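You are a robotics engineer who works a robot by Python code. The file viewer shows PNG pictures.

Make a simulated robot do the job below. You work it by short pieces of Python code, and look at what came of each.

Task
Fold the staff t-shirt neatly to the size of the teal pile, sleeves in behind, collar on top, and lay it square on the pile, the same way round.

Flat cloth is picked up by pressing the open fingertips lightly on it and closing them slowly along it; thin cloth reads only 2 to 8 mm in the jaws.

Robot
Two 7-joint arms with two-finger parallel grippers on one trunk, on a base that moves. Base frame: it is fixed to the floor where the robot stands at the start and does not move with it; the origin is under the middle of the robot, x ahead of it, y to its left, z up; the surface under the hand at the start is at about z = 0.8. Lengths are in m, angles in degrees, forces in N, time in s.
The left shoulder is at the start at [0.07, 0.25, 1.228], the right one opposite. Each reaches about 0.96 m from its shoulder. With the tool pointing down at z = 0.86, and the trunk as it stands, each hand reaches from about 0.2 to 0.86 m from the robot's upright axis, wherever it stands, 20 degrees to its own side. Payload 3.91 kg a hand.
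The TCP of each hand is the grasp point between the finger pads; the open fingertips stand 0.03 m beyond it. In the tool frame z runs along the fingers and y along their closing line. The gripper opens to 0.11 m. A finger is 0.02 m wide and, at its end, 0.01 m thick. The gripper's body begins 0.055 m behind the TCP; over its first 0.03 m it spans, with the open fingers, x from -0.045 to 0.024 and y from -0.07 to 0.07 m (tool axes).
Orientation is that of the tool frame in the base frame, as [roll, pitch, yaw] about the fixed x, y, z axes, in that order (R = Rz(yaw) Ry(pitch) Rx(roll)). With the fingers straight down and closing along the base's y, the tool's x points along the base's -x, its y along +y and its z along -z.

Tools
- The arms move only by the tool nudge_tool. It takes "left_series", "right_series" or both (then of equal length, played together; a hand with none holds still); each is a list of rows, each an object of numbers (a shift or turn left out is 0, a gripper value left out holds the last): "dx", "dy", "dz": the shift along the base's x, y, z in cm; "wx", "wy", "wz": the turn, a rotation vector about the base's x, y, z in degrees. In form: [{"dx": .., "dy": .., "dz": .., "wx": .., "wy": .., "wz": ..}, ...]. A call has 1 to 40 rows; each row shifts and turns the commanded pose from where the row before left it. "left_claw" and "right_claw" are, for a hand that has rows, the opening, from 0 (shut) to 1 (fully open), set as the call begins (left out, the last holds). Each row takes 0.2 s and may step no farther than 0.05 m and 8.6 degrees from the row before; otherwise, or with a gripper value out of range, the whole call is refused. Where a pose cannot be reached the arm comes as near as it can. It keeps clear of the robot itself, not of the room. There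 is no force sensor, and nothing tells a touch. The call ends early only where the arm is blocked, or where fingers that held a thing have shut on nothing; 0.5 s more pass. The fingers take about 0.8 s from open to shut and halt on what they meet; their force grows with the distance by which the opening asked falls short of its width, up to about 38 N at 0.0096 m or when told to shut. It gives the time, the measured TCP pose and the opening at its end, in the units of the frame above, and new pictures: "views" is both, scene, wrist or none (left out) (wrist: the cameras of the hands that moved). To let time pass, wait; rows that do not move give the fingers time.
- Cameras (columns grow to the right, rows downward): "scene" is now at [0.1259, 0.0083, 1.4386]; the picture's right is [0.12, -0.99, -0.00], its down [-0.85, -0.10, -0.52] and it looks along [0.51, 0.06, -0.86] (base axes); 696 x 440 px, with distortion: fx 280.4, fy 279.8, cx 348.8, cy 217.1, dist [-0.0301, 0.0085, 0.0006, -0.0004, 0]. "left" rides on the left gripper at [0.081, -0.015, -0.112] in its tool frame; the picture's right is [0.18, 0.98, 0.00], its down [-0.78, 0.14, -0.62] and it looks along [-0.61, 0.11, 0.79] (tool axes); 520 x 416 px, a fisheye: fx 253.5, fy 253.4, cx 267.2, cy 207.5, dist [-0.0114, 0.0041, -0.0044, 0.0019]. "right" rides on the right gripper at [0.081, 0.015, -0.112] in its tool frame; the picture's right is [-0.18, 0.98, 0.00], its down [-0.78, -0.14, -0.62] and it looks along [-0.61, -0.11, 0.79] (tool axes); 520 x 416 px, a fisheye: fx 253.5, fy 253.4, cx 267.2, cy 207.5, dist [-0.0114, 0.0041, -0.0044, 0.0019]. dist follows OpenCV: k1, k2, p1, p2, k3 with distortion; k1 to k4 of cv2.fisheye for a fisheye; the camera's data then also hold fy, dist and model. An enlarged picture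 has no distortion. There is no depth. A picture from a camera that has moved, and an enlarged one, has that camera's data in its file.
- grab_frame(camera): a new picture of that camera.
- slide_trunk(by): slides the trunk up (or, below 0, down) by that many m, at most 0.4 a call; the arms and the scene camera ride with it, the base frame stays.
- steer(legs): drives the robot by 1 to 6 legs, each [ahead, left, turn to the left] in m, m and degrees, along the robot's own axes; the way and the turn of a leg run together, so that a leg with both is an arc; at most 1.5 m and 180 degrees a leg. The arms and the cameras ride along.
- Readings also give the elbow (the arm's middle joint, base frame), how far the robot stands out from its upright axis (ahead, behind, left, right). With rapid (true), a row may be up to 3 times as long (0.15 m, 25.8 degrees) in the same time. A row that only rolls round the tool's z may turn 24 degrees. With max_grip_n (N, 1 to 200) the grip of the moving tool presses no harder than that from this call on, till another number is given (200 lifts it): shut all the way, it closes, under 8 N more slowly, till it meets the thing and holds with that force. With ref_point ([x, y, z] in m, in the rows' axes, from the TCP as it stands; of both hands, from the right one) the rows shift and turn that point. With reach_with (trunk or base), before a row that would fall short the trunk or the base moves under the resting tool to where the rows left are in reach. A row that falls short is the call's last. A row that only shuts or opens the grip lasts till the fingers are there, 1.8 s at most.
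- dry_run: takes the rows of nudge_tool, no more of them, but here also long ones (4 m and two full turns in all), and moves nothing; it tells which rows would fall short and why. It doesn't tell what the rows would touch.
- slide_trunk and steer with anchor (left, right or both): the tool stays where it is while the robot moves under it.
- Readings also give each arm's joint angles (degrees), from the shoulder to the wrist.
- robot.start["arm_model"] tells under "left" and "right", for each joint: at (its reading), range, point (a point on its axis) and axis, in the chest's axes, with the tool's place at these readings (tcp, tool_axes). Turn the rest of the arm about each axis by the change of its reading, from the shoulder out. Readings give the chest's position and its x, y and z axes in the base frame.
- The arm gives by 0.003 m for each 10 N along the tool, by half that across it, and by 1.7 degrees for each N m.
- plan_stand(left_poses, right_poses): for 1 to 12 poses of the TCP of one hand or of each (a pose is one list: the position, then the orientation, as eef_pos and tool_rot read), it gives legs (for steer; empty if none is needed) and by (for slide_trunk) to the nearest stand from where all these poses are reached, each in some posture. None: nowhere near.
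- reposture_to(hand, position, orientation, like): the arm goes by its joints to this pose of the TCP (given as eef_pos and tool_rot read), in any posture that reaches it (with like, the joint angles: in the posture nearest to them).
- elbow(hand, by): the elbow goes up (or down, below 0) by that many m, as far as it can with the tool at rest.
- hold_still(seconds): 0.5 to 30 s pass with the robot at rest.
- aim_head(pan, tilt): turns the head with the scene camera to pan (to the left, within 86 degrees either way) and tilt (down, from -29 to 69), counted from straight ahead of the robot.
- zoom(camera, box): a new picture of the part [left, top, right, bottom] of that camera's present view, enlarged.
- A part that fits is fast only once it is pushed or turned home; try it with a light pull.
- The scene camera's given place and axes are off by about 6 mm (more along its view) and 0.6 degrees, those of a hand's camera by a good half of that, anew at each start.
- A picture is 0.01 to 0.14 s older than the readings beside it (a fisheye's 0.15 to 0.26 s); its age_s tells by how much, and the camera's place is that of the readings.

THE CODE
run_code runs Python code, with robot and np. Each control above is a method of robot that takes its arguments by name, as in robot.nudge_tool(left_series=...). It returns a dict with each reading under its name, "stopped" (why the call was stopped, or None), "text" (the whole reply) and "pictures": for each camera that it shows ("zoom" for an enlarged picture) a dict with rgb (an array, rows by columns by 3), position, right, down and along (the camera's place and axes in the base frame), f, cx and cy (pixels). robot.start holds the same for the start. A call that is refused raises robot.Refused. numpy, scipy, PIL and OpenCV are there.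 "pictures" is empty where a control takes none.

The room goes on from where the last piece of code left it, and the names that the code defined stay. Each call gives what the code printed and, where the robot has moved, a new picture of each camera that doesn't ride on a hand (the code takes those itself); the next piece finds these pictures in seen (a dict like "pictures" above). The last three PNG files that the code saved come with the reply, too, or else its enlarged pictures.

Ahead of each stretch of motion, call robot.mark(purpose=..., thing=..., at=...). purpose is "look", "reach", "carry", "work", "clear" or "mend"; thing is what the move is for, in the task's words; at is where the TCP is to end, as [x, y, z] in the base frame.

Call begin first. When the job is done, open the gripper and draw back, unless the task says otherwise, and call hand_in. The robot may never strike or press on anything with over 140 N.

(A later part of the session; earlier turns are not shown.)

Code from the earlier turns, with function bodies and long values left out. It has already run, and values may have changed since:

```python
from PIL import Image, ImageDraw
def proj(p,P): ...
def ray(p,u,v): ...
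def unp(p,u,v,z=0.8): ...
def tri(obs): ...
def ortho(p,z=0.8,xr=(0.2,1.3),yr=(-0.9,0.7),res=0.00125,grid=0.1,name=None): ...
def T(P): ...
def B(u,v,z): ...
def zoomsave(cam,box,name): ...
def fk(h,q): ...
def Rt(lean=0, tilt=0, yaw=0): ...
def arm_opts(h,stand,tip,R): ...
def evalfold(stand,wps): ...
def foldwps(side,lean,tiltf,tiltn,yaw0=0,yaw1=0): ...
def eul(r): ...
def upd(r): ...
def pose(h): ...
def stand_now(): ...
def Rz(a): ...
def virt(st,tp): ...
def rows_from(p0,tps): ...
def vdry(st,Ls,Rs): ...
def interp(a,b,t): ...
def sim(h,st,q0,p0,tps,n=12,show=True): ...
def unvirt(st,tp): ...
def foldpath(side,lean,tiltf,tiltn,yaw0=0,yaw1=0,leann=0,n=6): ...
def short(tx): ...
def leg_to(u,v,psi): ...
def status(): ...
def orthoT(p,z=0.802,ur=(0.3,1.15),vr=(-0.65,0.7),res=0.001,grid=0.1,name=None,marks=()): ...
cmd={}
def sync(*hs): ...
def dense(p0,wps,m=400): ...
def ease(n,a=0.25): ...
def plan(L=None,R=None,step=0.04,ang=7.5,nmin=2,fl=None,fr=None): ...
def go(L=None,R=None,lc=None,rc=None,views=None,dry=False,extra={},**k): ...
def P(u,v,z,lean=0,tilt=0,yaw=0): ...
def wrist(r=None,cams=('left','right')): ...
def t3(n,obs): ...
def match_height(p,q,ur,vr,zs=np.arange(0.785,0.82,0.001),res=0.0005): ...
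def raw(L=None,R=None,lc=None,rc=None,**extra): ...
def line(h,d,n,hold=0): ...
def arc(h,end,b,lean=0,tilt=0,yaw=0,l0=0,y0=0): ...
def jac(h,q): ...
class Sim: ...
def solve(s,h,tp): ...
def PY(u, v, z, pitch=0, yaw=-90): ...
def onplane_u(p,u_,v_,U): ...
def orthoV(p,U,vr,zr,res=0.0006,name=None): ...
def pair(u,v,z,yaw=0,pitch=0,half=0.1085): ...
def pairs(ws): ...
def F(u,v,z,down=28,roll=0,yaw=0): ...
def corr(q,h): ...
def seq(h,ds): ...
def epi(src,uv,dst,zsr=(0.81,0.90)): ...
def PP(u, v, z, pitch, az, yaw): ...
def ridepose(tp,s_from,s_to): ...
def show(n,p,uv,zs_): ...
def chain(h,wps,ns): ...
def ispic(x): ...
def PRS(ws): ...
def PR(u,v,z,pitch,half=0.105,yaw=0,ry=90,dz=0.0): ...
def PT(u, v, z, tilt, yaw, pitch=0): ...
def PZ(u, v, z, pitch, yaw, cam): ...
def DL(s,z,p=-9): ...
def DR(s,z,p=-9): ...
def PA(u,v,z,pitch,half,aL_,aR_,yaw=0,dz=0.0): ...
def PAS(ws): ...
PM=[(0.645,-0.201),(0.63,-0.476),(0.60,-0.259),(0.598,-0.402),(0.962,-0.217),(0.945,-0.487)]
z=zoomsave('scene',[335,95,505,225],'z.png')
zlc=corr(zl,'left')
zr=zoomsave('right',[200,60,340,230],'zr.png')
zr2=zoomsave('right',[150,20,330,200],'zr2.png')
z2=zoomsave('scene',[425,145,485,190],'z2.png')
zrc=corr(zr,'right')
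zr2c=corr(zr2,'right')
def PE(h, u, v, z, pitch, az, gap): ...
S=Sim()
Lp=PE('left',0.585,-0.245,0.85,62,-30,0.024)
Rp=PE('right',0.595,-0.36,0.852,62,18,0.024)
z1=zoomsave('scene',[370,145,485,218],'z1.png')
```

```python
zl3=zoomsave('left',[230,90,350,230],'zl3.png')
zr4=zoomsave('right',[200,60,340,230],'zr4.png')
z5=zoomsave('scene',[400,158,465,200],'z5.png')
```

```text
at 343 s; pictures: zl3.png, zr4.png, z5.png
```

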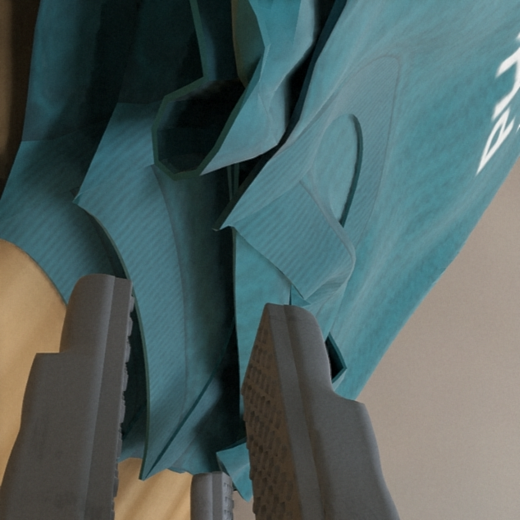

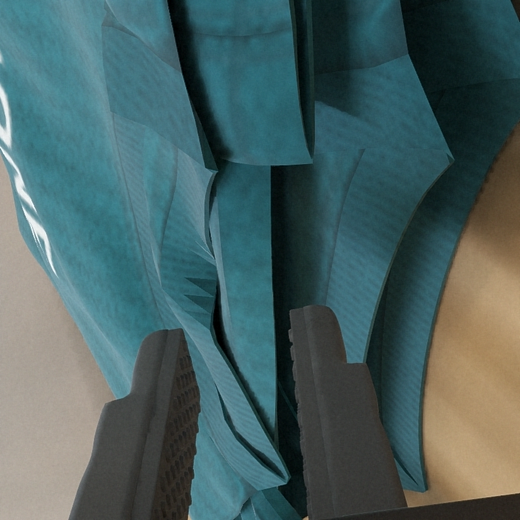

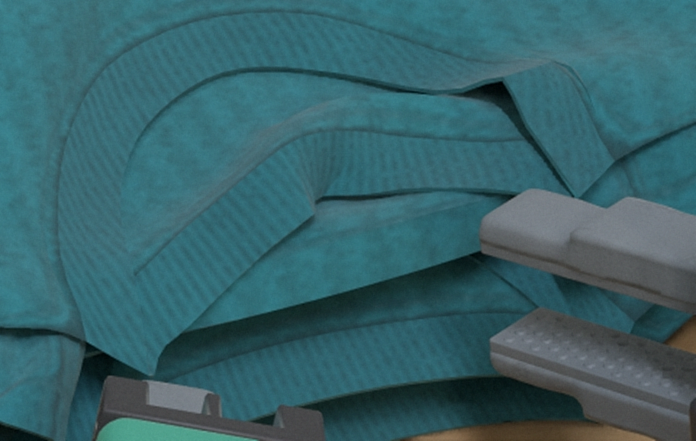

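```python
zl3c=corr(zl3,'left'); zr4c=corr(zr4,'right')
t3('R tip',[(zrc,214,350),(zr4c,214,170)])
t3('R tip sc',[(z5,578,197),(zr4c,214,170)])
t3('R flap corner',[(zrc,268,346),(zr4c,312,163)])
t3('R band base',[(z5,615,160),(zr4c,181,70)])
t3('back kink',[(z5,313,214),(zr4c,212,325)])
t3('pile tip R',[(zrc,342,350),(zr4c,453,160)])
t3('L tip by R',[(zrc,257,502),(zr4c,288,480)])
t3('L tip',[(zlc,247,403),(zl3c,216,229)])
t3('L tip sc',[(z5,152,376),(zl3c,216,229)])
t3('L flap',[(zlc,222,385),(zl3c,201,174)])
t3('pile tip L',[(zlc,155,393),(zl3c,75,201)])
t3('back kink L',[(z5,313,214),(zl3c,305,300)])
# finger corners
t3('R lower pad outer corner',[(z5,491,338),(zr4c,290,345)])
print(pose('right')[0],pose('left')[0])
def lowpad(h,gap=0.024):
    p,R=pose(h); y=R[:,1]*np.sign(-R[2,1]); return [p+y*gap/2+R[:,0]*s for s in (-0.008,0.008)]
print(lowpad('right'),lowpad('left'))
for q in lowpad('right'): print(proj(z5,B(*q)),proj(zr4c,B(*q)))
for q in lowpad('left'): print(proj(zl3c,B(*q)))
# hem edge rays
for a,b in [(272,170),(274,300),(277,430)]:
    print([onplane_u(zr4c,a,b,U).round(3) for U in (0.62,0.63,0.64)])
for a,b in [(200,327),(350,290),(470,258)]:
    print([onplane_u(z5,a,b,U).round(3) for U in (0.62,0.63,0.64)])
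```

```text
R tip [ 0.6314 -0.3852  0.851 ] [0.0005 0.0005]
R tip sc [ 0.6237 -0.3953  0.8607] [0.0066 0.0066]
R flap corner [ 0.6194 -0.3868  0.8315] [0.0005 0.0005]
R band base [ 0.6337 -0.4118  0.8606] [0.0057 0.0057]
back kink [ 0.6443 -0.3308  0.8549] [0.0058 0.0058]
pile tip R [ 0.5962 -0.3927  0.8107] [0.0007 0.0007]
L tip by R [ 0.6411 -0.2186  0.8205] [0. 0.]
L tip [ 0.6374 -0.2867  0.8401] [0.001 0.001]
L tip sc [ 0.6255 -0.2758  0.8432] [0.0039 0.0039]
L flap [ 0.6124 -0.2371  0.8519] [0.0009 0.0009]
pile tip L [ 0.6087 -0.2557  0.8218] [0.0013 0.0013]
back kink L [ 0.6537 -0.3327  0.8571] [0.0042 0.0042]
R lower pad outer corner [ 0.5969 -0.3594  0.8529] [0.0026 0.0026]
[ 0.6002 -0.3594  0.8636] [ 0.5883 -0.2482  0.861 ]
[array([ 0.5923, -0.3536,  0.853 ]), array([ 0.5973, -0.3687,  0.8529])] [array([ 0.5794, -0.2523,  0.8504]), array([ 0.5874, -0.2384,  0.8504])]
[478.4368 366.1536] [289.3056 370.0076]
[521.426  338.0211] [279.2515 310.2767]
[120.8461 346.2642]
[133.264  273.1971]
[array([ 0.62 , -0.388,  0.841]), array([ 0.63 , -0.381,  0.835]), array([ 0.64 , -0.374,  0.829])]
[array([ 0.62 , -0.35 ,  0.841]), array([ 0.63 , -0.339,  0.835]), array([ 0.64 , -0.329,  0.829])]
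[array([ 0.62 , -0.291,  0.84 ]), array([ 0.63 , -0.276,  0.833]), array([ 0.64 , -0.261,  0.827])]
[array([ 0.62 , -0.286,  0.862]), array([ 0.63 , -0.294,  0.847]), array([ 0.64 , -0.302,  0.833])]
[array([ 0.62 , -0.329,  0.861]), array([ 0.63 , -0.338,  0.846]), array([ 0.64 , -0.347,  0.832])]
[array([ 0.62 , -0.363,  0.861]), array([ 0.63 , -0.373,  0.847]), array([ 0.64 , -0.383,  0.832])]
at 343 s; pictures: none, as the robot has not moved
```

```python
r=go(L=[PE('left',0.606,-0.268,0.839,62,-25,0.024),PE('left',0.626,-0.276,0.8375,62,-24,0.024)],R=[PE('right',0.608,-0.385,0.854,62,16,0.024),PE('right',0.623,-0.390,0.848,62,15,0.024)],step=0.012)
status()
zl4=zoomsave('left',[220,110,340,230],'zl4.png')
zr5=zoomsave('right',[210,100,330,220],'zr5.png')
z5=zoomsave('scene',[395,155,475,205],'z5.png')
```

```text
t 345.0 stand [  0.101   0.082 -22.6    -0.003]
left tip [ 0.6285 -0.2788  0.8499] z [ 0.81 -0.36 -0.47] y [ 0.43 -0.19  0.88] gap 0.0232 elbow [0.588 0.13  1.055] [65.5, 0.5, -104.6, 87.7, 2.7, -85.3, 13.8]
right tip [ 0.6279 -0.389   0.8592] z [ 0.85  0.23 -0.46] y [-0.45 -0.12 -0.89] gap 0.024 elbow [ 0.082 -0.524  1.022] [32.7, 53.8, -53.7, 100.9, -124.9, 20.2, 92.7]
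at 345 s; pictures: scene, zl4.png, zr5.png, z5.png
```

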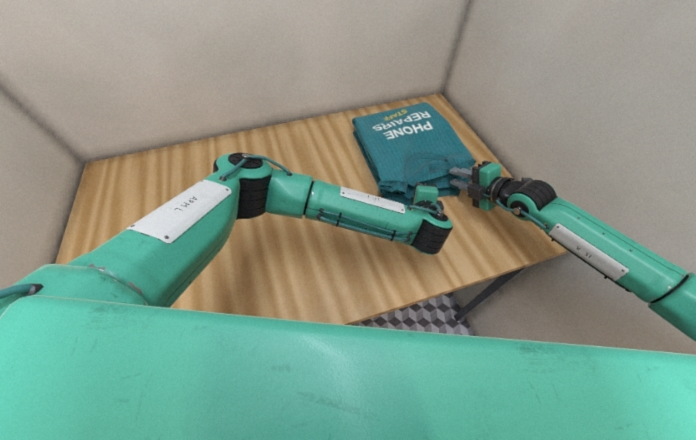

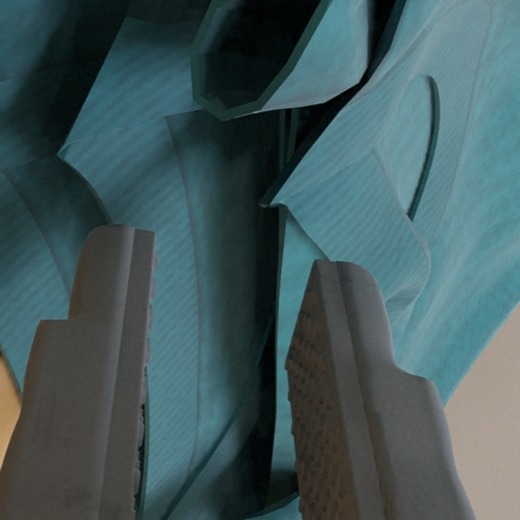

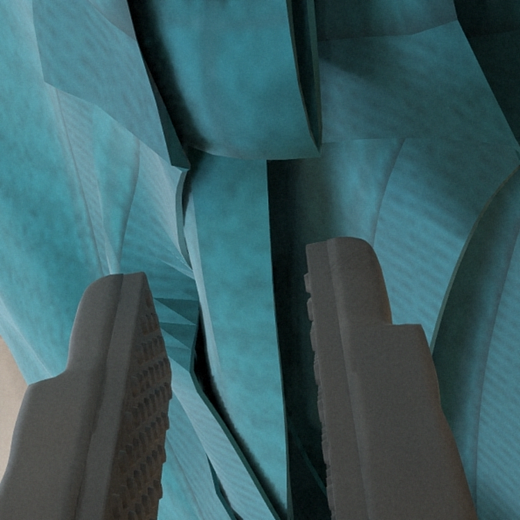

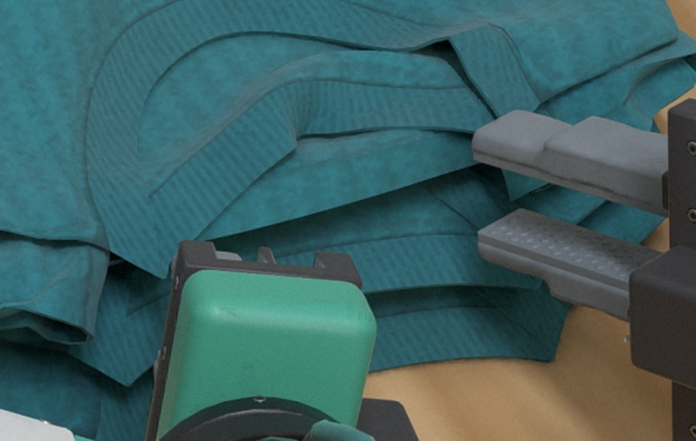

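```python
zn=zoomsave('scene',[335,95,505,225],'zn.png')
a=orthoT(z,z=0.825,ur=(0.53,1.05),vr=(-0.55,-0.13),res=0.0008,grid=0.05,marks=PM)
b=orthoT(zn,z=0.825,ur=(0.53,1.05),vr=(-0.55,-0.13),res=0.0008,grid=0.05,marks=PM)
Image.fromarray(np.hstack([np.array(x) for x in (a,b)])).save('o.png')
w=wrist(cams=['left','right'])
```

```text
at 345 s; pictures: o.png, left.png, right.png
```

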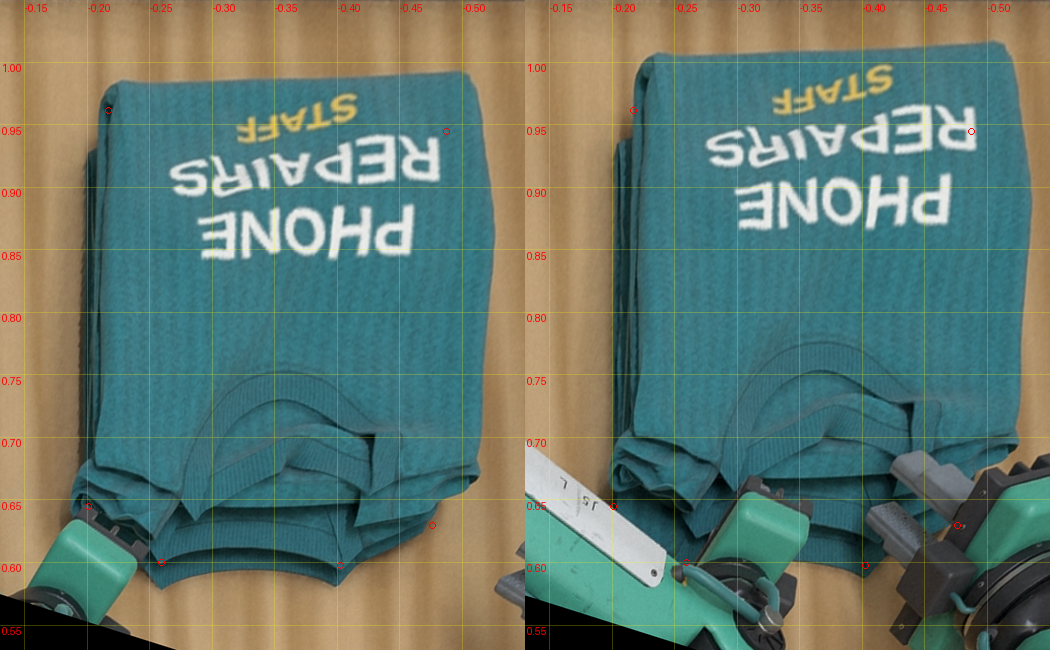

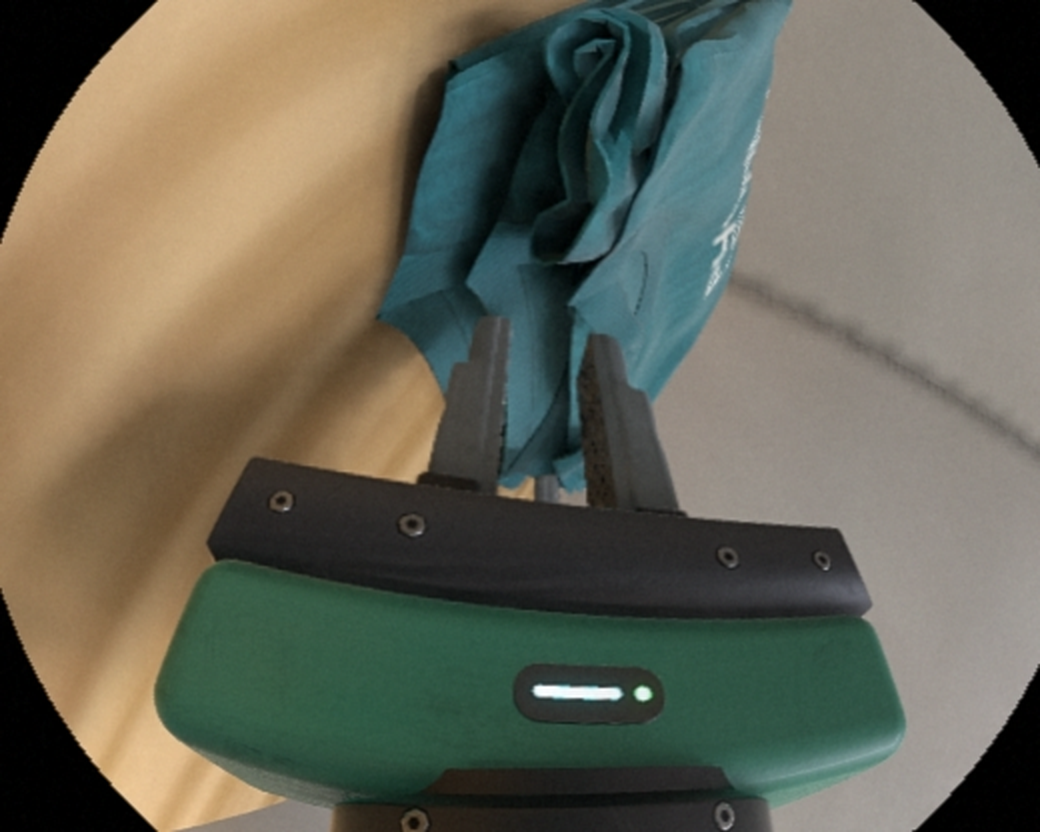

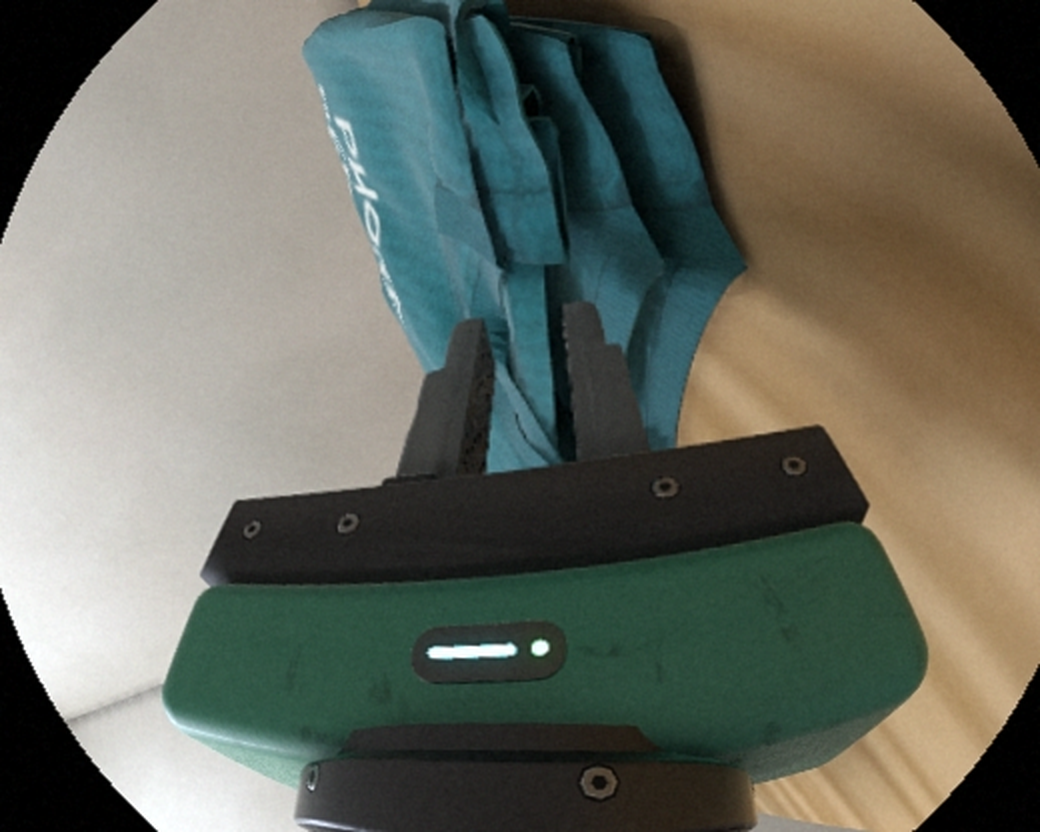

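```python
robot.mark(purpose='mend',thing='top shirt of the teal pile, slid 2.4 cm',at=B(0.62,-0.285,0.85).tolist())
L=chain('left',[PE('left',0.623,-0.278,0.848,62,-24,0.024),PE('left',0.642,-0.293,0.850,62,-24,0.024),PE('left',0.643,-0.294,0.843,62,-24,0.024)],[2,3,2])
r=raw(L=L+[L[-1]])
status(); print(cmd['left'][0])
zl4=zoomsave('left',[200,90,340,230],'zl4.png')
z5=zoomsave('scene',[385,150,475,207],'z5.png')
```

```text
t 347.0 stand [  0.101   0.082 -22.6    -0.003]
left tip [ 0.6458 -0.2965  0.8564] z [ 0.81 -0.36 -0.47] y [ 0.43 -0.19  0.88] gap 0.0229 elbow [0.586 0.121 1.059] [66.0, -0.8, -103.1, 83.5, 3.5, -82.5, 12.0]
right tip [ 0.6279 -0.3892  0.8597] z [ 0.85  0.23 -0.46] y [-0.45 -0.12 -0.89] gap 0.024 elbow [ 0.082 -0.524  1.023] [32.7, 53.8, -53.7, 100.9, -124.8, 20.2, 92.7]
[ 0.6481 -0.2963  0.8536]
at 347 s; pictures: scene, zl4.png, z5.png
```

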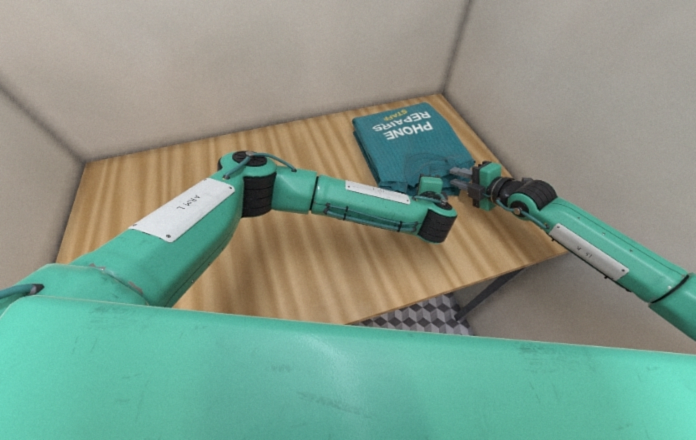

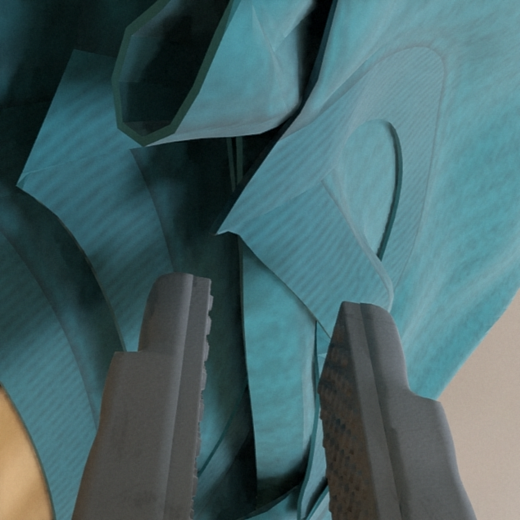

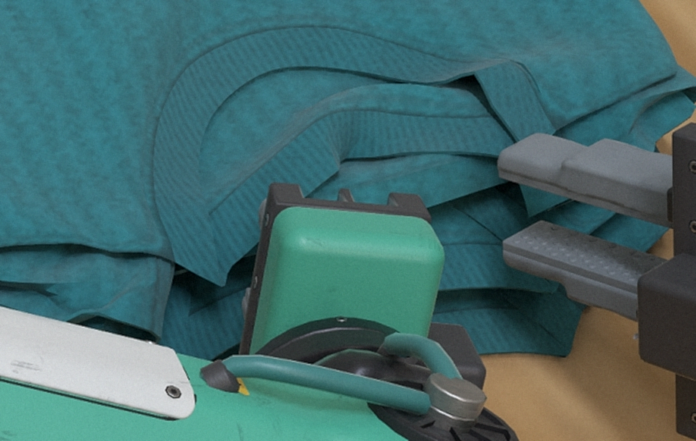

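```python
z0=zoomsave('scene',[335,95,505,225],'zn.png')
L=seq('left',[(0,0,-0.003),(-0.002,0,-0.003),(-0.006,0.001,-0.003),(-0.011,0.002,-0.003),(-0.015,0.003,-0.003),(-0.015,0.003,-0.003)])
r=raw(L=L)
status(); print(cmd['left'][0])
zn=zoomsave('scene',[335,95,505,225],'zn.png')
def cmp3(*ps,zz=0.825):
    Image.fromarray(np.hstack([np.array(orthoT(p,z=zz,ur=(0.53,1.05),vr=(-0.55,-0.13),res=0.0008,grid=0.05,marks=PM)) for p in ps])).save('o.png')
cmp3(z,z0,zn)
zl4=zoomsave('left',[200,90,340,230],'zl4.png')
```

```text
t 348.3 stand [  0.101   0.082 -22.6    -0.001]
left tip [ 0.6357 -0.2944  0.8553] z [ 0.82 -0.36 -0.45] y [ 0.41 -0.18  0.89] gap 0.0221 elbow [0.584 0.119 1.058] [65.6, -1.3, -104.1, 84.4, 2.4, -84.1, 13.3]
right tip [ 0.6281 -0.3893  0.8595] z [ 0.85  0.23 -0.46] y [-0.45 -0.12 -0.89] gap 0.024 elbow [ 0.082 -0.523  1.024] [32.6, 53.8, -53.7, 100.8, -124.9, 20.0, 92.6]
[ 0.6331 -0.2933  0.8506]
at 348 s; pictures: scene, zn.png, o.png, zl4.png
```

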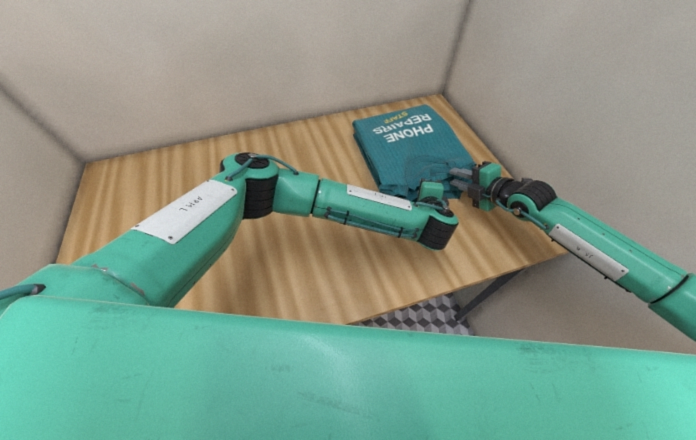

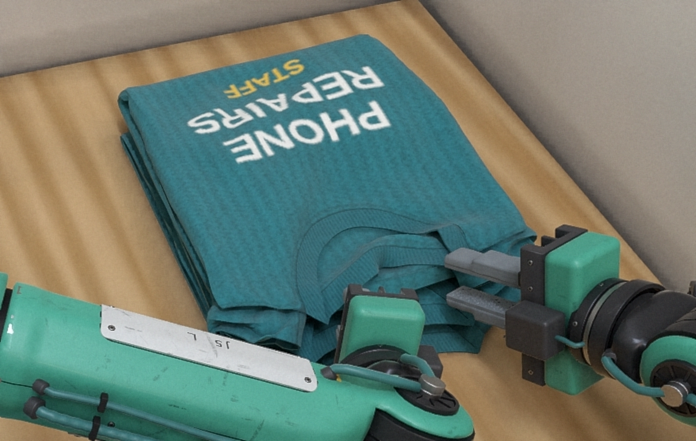

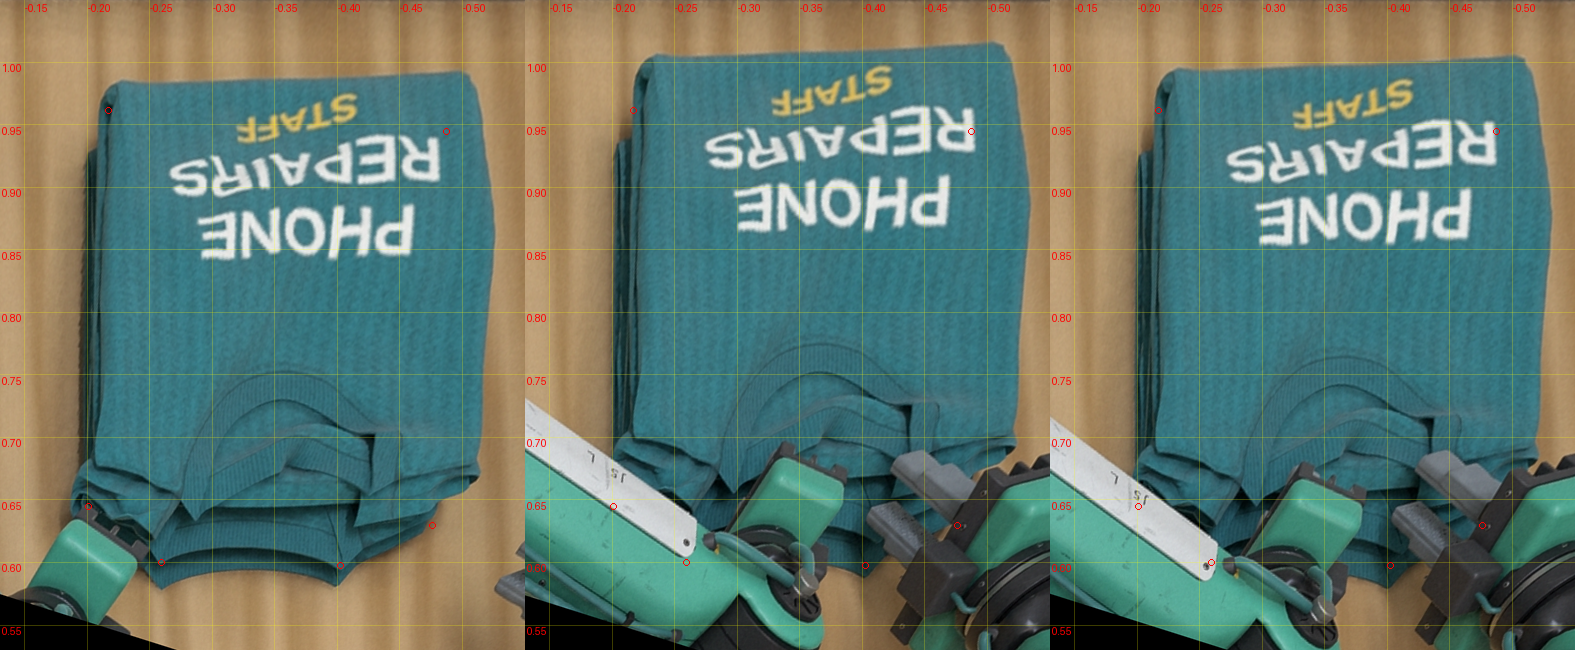

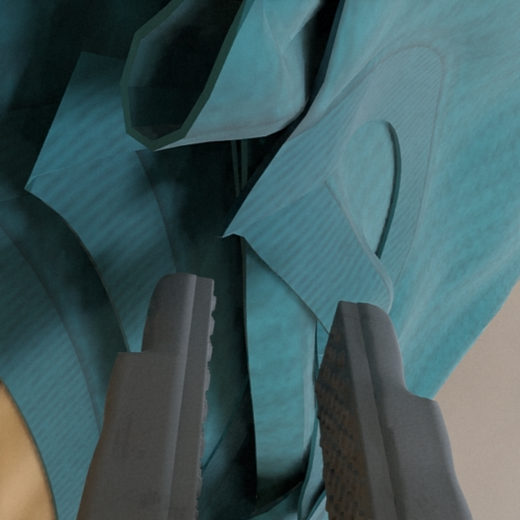

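```python
wr6=corr(robot.grab_frame(camera='right')['pictures']['right'],'right')
Image.fromarray(wr6['rgb']).resize((1040,832),Image.LANCZOS).save('right.png')
wps=[PE('right',0.596,-0.388,0.843,61,14,0.04),PE('right',0.580,-0.386,0.822,60,12,0.07),PE('right',0.580,-0.386,0.807,60,12,0.07)]
S=Sim(); S.move('stop',R=wps)
print(go(R=wps,dry=True,step=0.015))
```

```text
stop [  0.1    0.08 -22.6   -0.  ]
    l [  65   -2 -104   83    3  -83   13] tip [ 0.64 -0.29  0.86] elb [0.58 0.12 1.06] vext 0.118 err 0.0
    r [  25   53  -48  104 -135   23  101] tip [ 0.6  -0.38  0.84] elb [ 0.06 -0.51  1.01] vext -0.521 err 0.0
DRY 4 every row is in reach
None
at 348 s; pictures: scene, right.png
```

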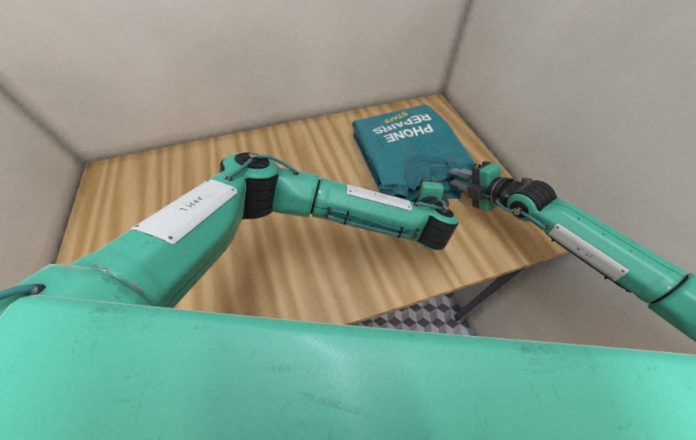

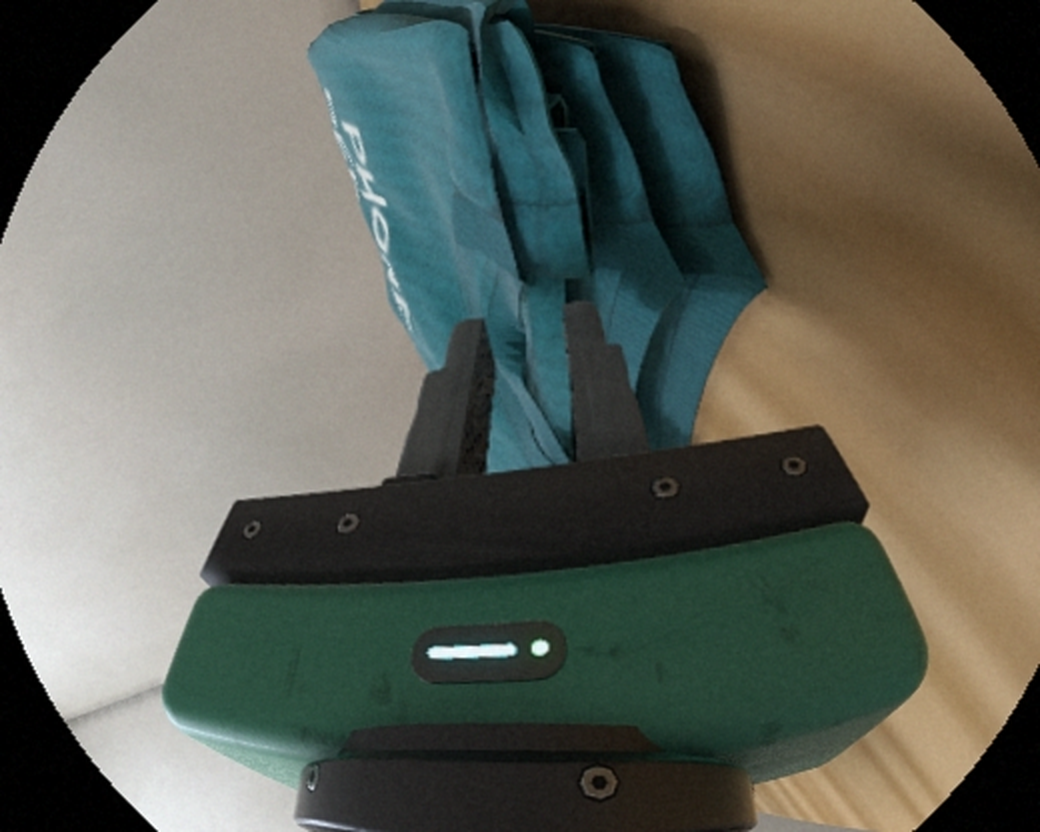

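```python
print('top tip',T(unp(wr6,341,136.5,0.8107)),'bot tip',T(unp(wr6,383.5,143.5,0.7927)))
print('pre-push top',T(unp(zr4c,453,160,0.8107)),'bot',T(unp(zrc,392,314,0.7927)))
r=go(R=[PE('right',0.583,-0.386,0.846,60,13,0.024)],step=0.02)
r=go(R=[PE('right',0.580,-0.386,0.806,60,12,0.07)],rc=0.07/0.11,step=0.006,nmin=5)
status(); print(cmd['right'][0])
w=wrist(cams=['right'])
zn=zoomsave('scene',[385,150,495,220],'zn.png')
```

```text
top tip [ 0.6109 -0.4053  0.8107] bot tip [ 0.5902 -0.4074  0.7927]
pre-push top [ 0.5953 -0.3929  0.8107] bot [ 0.5911 -0.4074  0.7927]
t 351.5 stand [  0.101   0.082 -22.6    -0.002]
left tip [ 0.6353 -0.2944  0.8555] z [ 0.82 -0.36 -0.45] y [ 0.41 -0.18  0.89] gap 0.0222 elbow [0.583 0.117 1.058] [65.7, -1.3, -104.1, 84.4, 2.4, -84.2, 13.3]
right tip [ 0.5966 -0.3828  0.8363] z [ 0.85  0.19 -0.5 ] y [-0.49 -0.1  -0.87] gap 0.0702 elbow [ 0.052 -0.51   1.004] [23.6, 53.5, -46.9, 104.8, -135.5, 23.6, 100.1]
[ 0.5971 -0.3824  0.8363]
at 351 s; pictures: scene, right.png, zn.png
```

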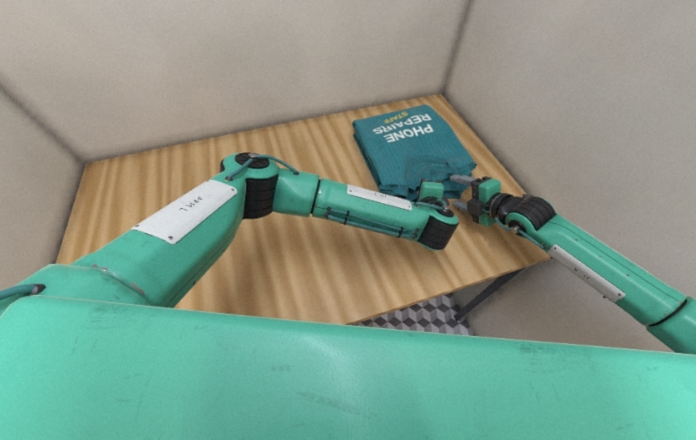

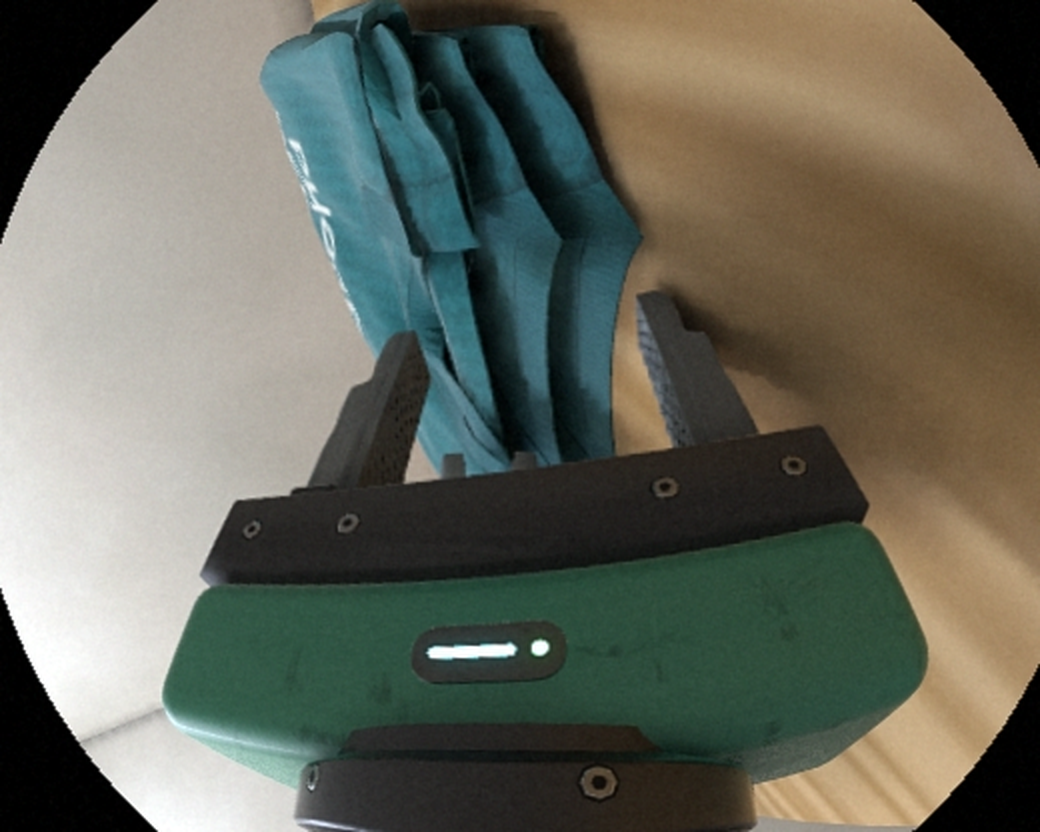

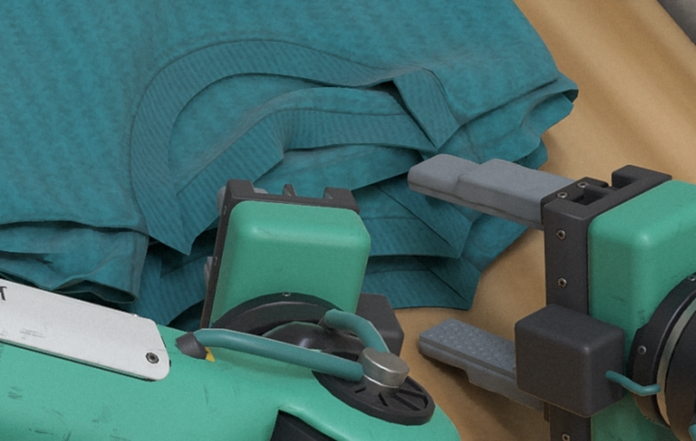

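```python
Rr=chain('right',[PE('right',0.589,-0.380,0.8045,60,12,0.07)],[2]); Rr+= [Rr[-1]]*6
L=seq('left',[(0,0,0.0005),(0,0,0.001),(0,0,0.001),(-0.004,0.0005,0.001),(-0.009,0.001,0.001),(-0.014,0.0015,0.001),(-0.017,0.002,0.001),(-0.017,0.002,0.001)])
r=raw(L=L,R=Rr)
status(); print(cmd['left'][0],cmd['right'][0])
w=wrist(cams=['left','right'])
zn=zoomsave('scene',[335,95,505,225],'zn.png')
cmp3(z,zn)
```

```text
t 353.6 stand [  0.101   0.082 -22.6    -0.001]
left tip [ 0.6171 -0.293   0.8555] z [ 0.82 -0.36 -0.45] y [ 0.41 -0.18  0.89] gap 0.0223 elbow [0.579 0.116 1.053] [64.9, -1.8, -104.2, 86.0, 1.9, -86.2, 13.5]
right tip [ 0.6044 -0.3775  0.8354] z [ 0.84  0.18 -0.5 ] y [-0.49 -0.1  -0.86] gap 0.0701 elbow [ 0.06  -0.504  0.994] [23.6, 51.4, -46.0, 104.3, -137.5, 25.5, 100.9]
[ 0.6161 -0.2913  0.8516] [ 0.6061 -0.3764  0.8348]
at 354 s; pictures: scene, right.png, zn.png, o.png
```

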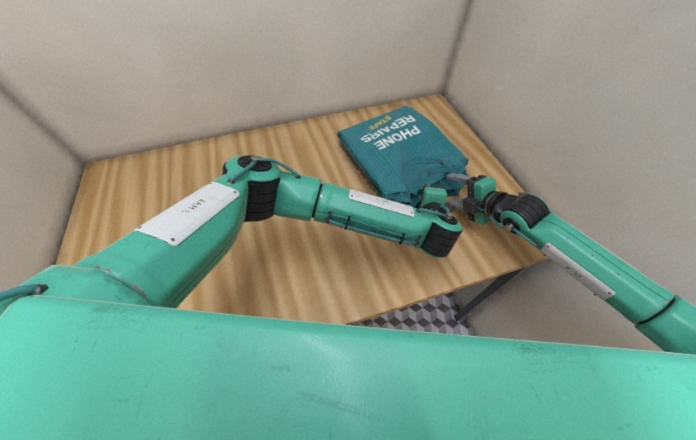

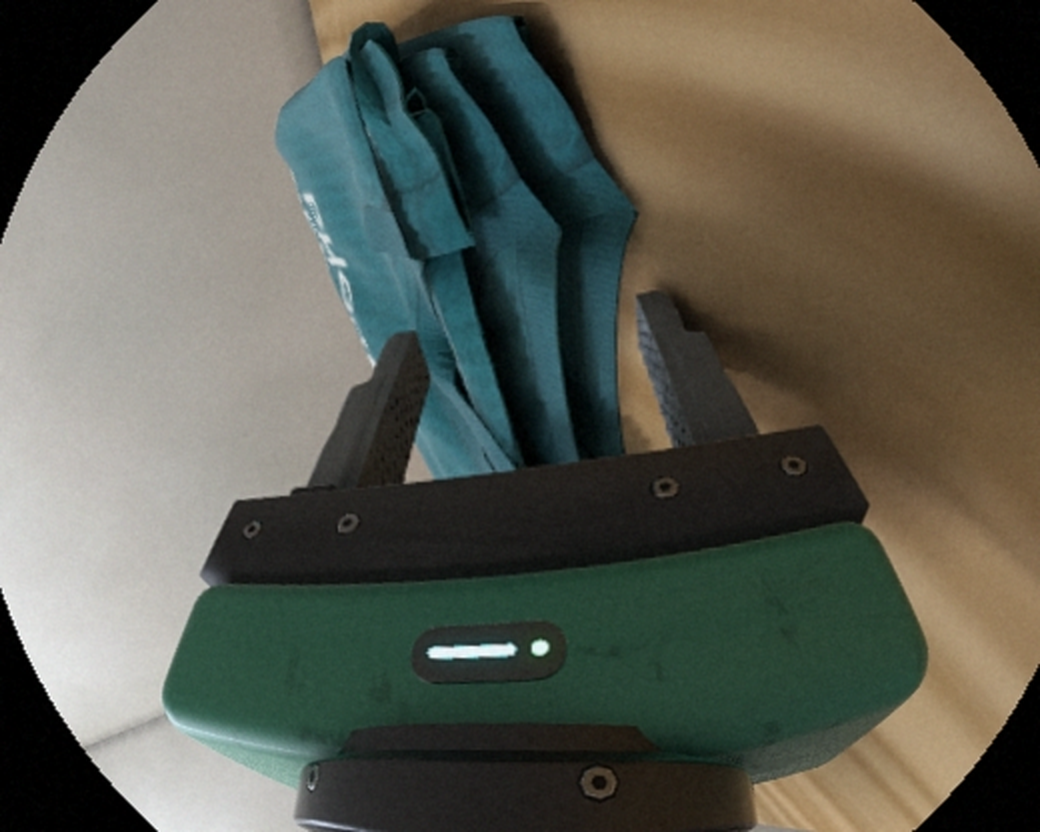

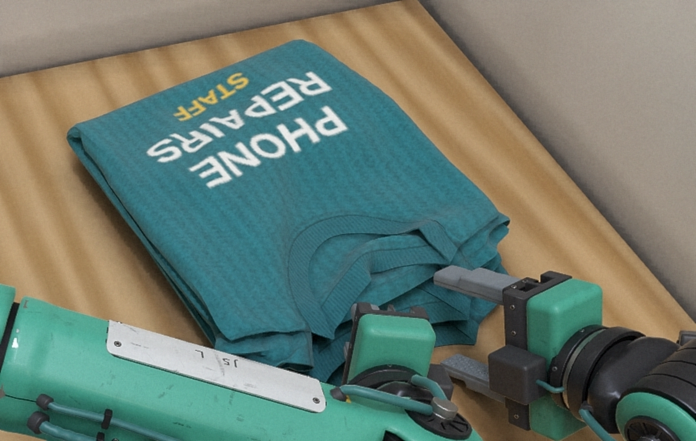

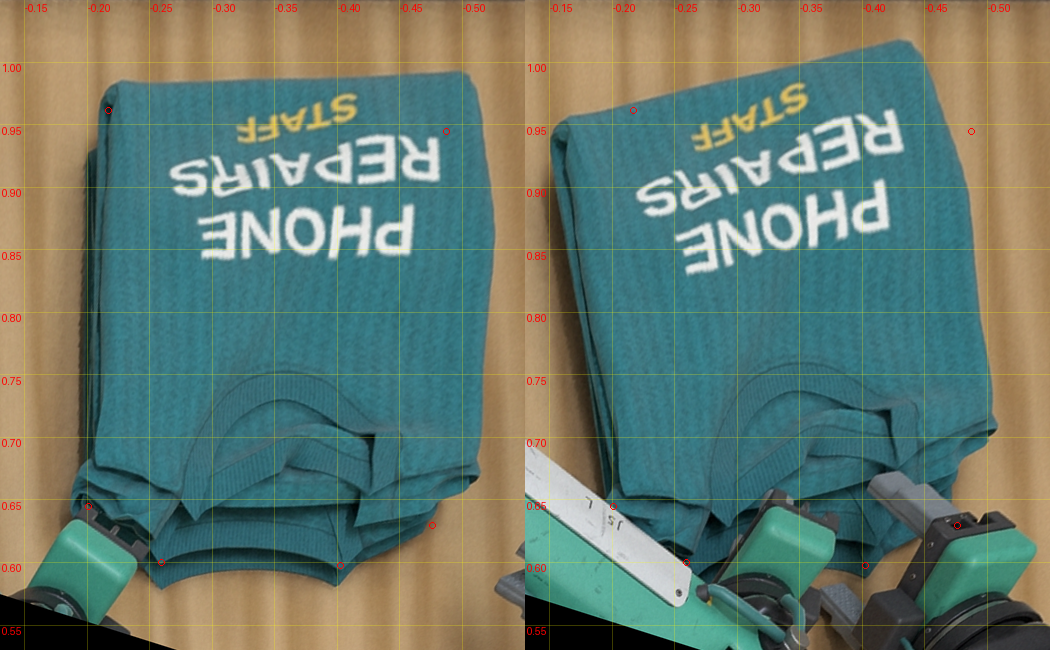

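```python
wl7=corr(w['left'],'left'); wr7=corr(w['right'],'right')
Image.fromarray(w['left']['rgb']).resize((1040,832),Image.LANCZOS).save('left.png')
zr7=zoomsave('right',[160,0,360,200],'zr7.png')
z7=zoomsave('scene',[325,115,425,215],'z7.png')
```

```text
at 354 s; pictures: left.png, zr7.png, z7.png
```

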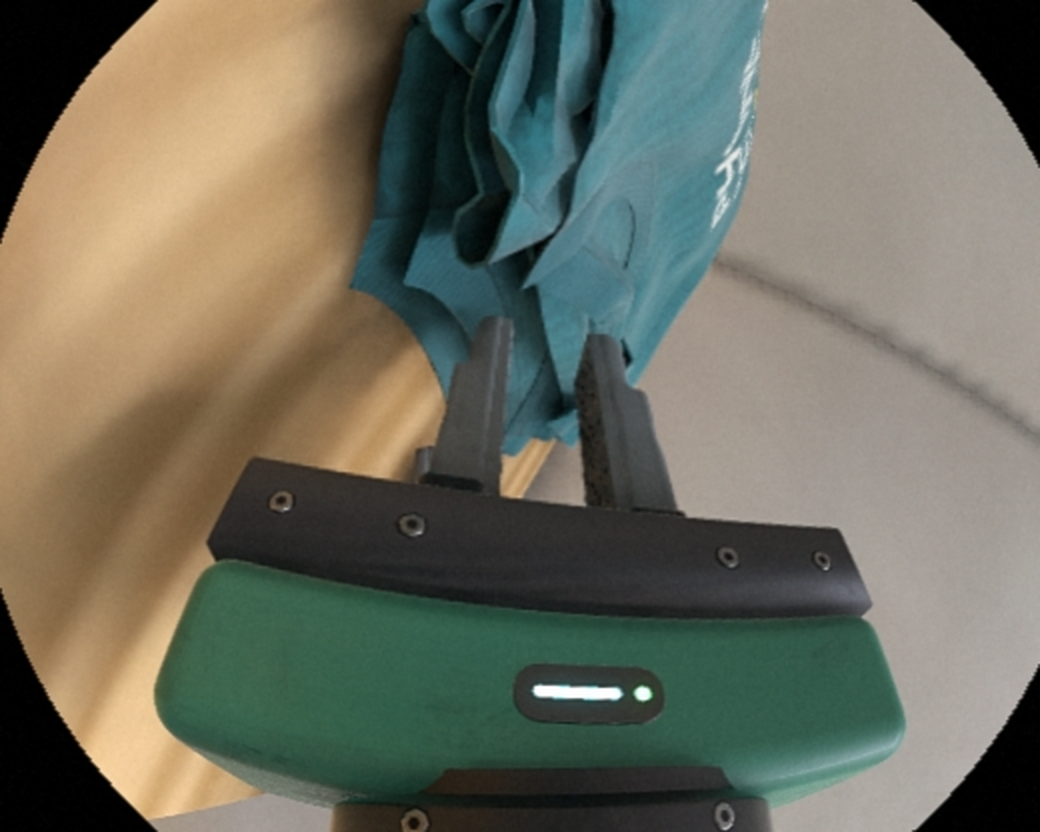

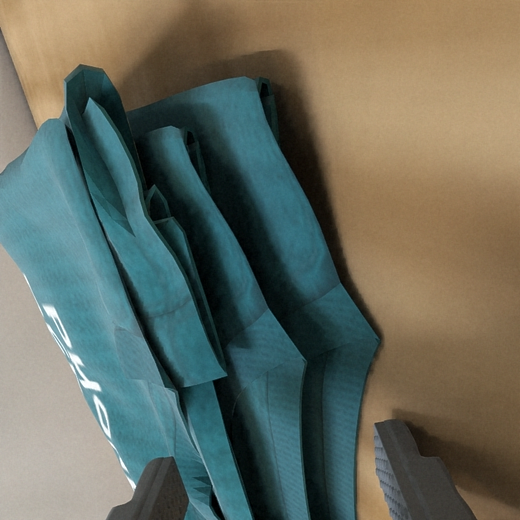

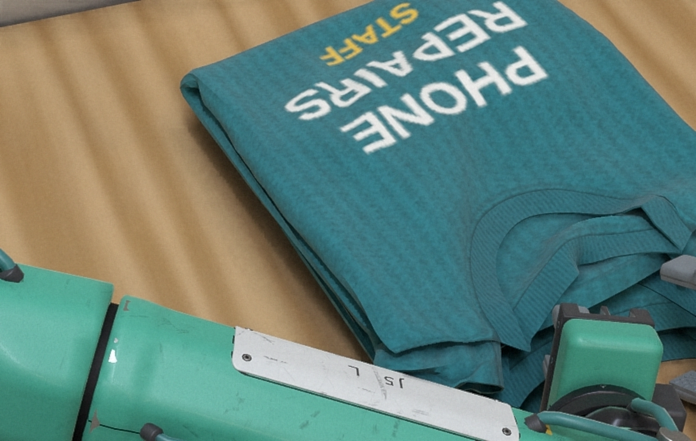

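```python
zr7c=corr(zr7,'right')
def P2(p,a,b,zz): return T(unp(p,a,b,zz))[:2]
ref=dict(tL=P2(zl3c,75,201,0.8218),bL=P2(zlc,102,409,0.8038),tR=P2(zr4c,453,160,0.8107),bR=P2(zrc,392,314,0.7927),tS=P2(zrc,279,135,0.816),bS=P2(zrc,327,97,0.798))
now=dict(tL=P2(wl7,202.5,142.5,0.8218),bL=P2(wl7,175,143,0.8038),tR=P2(zr7c,307,360,0.8107),bR=P2(zr7c,380,341,0.7927),tS=P2(zr7c,190,133,0.816),bS=P2(zr7c,265,82,0.798))
def rep(now):
    for k in now: print(k,ref[k].round(4),now[k].round(4),(now[k]-ref[k]).round(4))
    for s in 'tb':
        ks=[k for k in now if k[0]==s]
        A=np.array([ref[k] for k in ks]); Bn=np.array([now[k] for k in ks]); a=A-A.mean(0); b=Bn-Bn.mean(0)
        th=np.arctan2((a[:,0]*b[:,1]-a[:,1]*b[:,0]).sum(),(a*b).sum()); M=Rz(np.degrees(th))[:2,:2]
        c=np.array([0.775,-0.338]); print(s,'rot',np.degrees(th).round(1),'centre shift',(M@(c-A.mean(0))+Bn.mean(0)-c).round(4))
rep(now)
```

```text
tL [ 0.6073 -0.2533] [ 0.5972 -0.2636] [-0.01   -0.0103]
bL [ 0.5978 -0.2642] [ 0.5915 -0.2659] [-0.0063 -0.0017]
tR [ 0.5953 -0.3929] [ 0.617  -0.4016] [ 0.0217 -0.0086]
bR [ 0.5911 -0.4074] [ 0.6005 -0.4088] [ 0.0094 -0.0013]
tS [ 0.6401 -0.4645] [ 0.6749 -0.4586] [0.0348 0.0059]
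bS [ 0.6377 -0.4737] [ 0.6547 -0.469 ] [0.0169 0.0047]
t rot 13.0 centre shift [0.0041 0.031 ]
b rot 6.5 centre shift [0.0007 0.019 ]
at 354 s; pictures: none, as the robot has not moved
```

```python
def pushsim(c,th,P,d,rho=0.125,n=50):
    c=np.array(c,float); P=np.array(P,float); d=np.array(d)/n
    for i in range(n):
        r=P-c; k=np.array([-r[1],r[0]]); A=np.eye(2)+np.outer(k,k)/rho**2; f=np.linalg.solve(A,d)
        c+=f; th+=np.degrees(k@f/rho**2); P+=d
    return c.round(4),round(th,1),(f/np.linalg.norm(f)).round(2)
for du in (0.01,0.015,0.02,0.025,0.03):
    print(du,pushsim((0.783,-0.307),10.5,(0.895,-0.150),(du,-0.046)))
wl_=[PE('left',0.606,-0.285,0.875,60,-25,0.024),PZ(0.68,-0.18,0.93,45,-36,-90),PZ(0.84,-0.10,0.89,31,-47,-90),PZ(0.882,-0.108,0.816,28,-50,-90)]
S=Sim(); S.move('go',L=wl_,R=[PE('right',0.565,-0.385,0.82,60,13,0.07),PZ(0.56,-0.40,0.89,58,15,90)])
S.move('push',L=[PZ(0.91,-0.185,0.814,28,-50,-90)])
```

```text
0.01 (array([ 0.773 , -0.3366]), np.float64(2.8), array([-0.34, -0.94]))
0.015 (array([ 0.7759, -0.3346]), np.float64(2.0), array([-0.26, -0.97]))
0.02 (array([ 0.7789, -0.3327]), np.float64(1.1), array([-0.14, -0.99]))
0.025 (array([ 0.7819, -0.3307]), np.float64(0.3), array([ 0.01, -1.  ]))
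0.03 (array([ 0.785 , -0.3287]), np.float64(-0.5), array([ 0.2 , -0.98]))
go [  0.1    0.08 -22.6   -0.  ]
    l [ 75  23 -97  63  74 -45 -71] tip [ 0.88 -0.11  0.82] elb [0.65 0.28 1.13] vext 0.336 err 0.0
    r [  28   64  -50  111 -122   24   95] tip [ 0.56 -0.4   0.89] elb [ 0.03 -0.54  1.07] vext -0.538 err 0.0
push [  0.1    0.08 -22.6   -0.  ]
    l [ 73   8 -94  39  81 -46 -83] tip [ 0.91 -0.18  0.81] elb [0.63 0.17 1.11] vext 0.272 err 0.0
    r [  28   64  -50  111 -122   24   95] tip [ 0.56 -0.4   0.89] elb [ 0.03 -0.54  1.07] vext -0.538 err 0.0
at 354 s; pictures: none, as the robot has not moved
```

```python
robot.mark(purpose='mend',thing='teal pile, turned 10 degrees; push it back square',at=B(0.90,-0.18,0.84).tolist())
r=go(L=[PE('left',0.608,-0.288,0.858,61,-24,0.024),PE('left',0.605,-0.27,0.89,58,-26,0.024)],R=[PE('right',0.570,-0.386,0.812,60,12,0.07),PZ(0.565,-0.40,0.885,58,15,90)],step=0.02)
r=go(L=[PZ(0.69,-0.17,0.925,45,-36,-90),PZ(0.85,-0.10,0.885,31,-47,-90),PZ(0.880,-0.110,0.816,28,-50,-90)],lc=0,step=0.035)
status()
w=wrist(cams=['left','right'])
zn=zoomsave('scene',[320,95,490,225],'zn.png')
```

```text
t 359.0 stand [  0.101   0.082 -22.6    -0.001]
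left tip [ 0.8783 -0.1111  0.8156] z [ 0.3  -0.36 -0.88] y [ 0.57 -0.68  0.47] gap 0.0 elbow [0.649 0.283 1.131] [75.3, 24.7, -98.1, 66.4, 72.0, -45.0, -67.7]
right tip [ 0.5654 -0.4011  0.8845] z [ 0.82  0.22 -0.53] y [-0.51 -0.14 -0.85] gap 0.0701 elbow [ 0.029 -0.541  1.062] [27.8, 63.3, -49.3, 111.0, -123.8, 24.4, 95.8]
at 359 s; pictures: scene, left.png, right.png, zn.png
```

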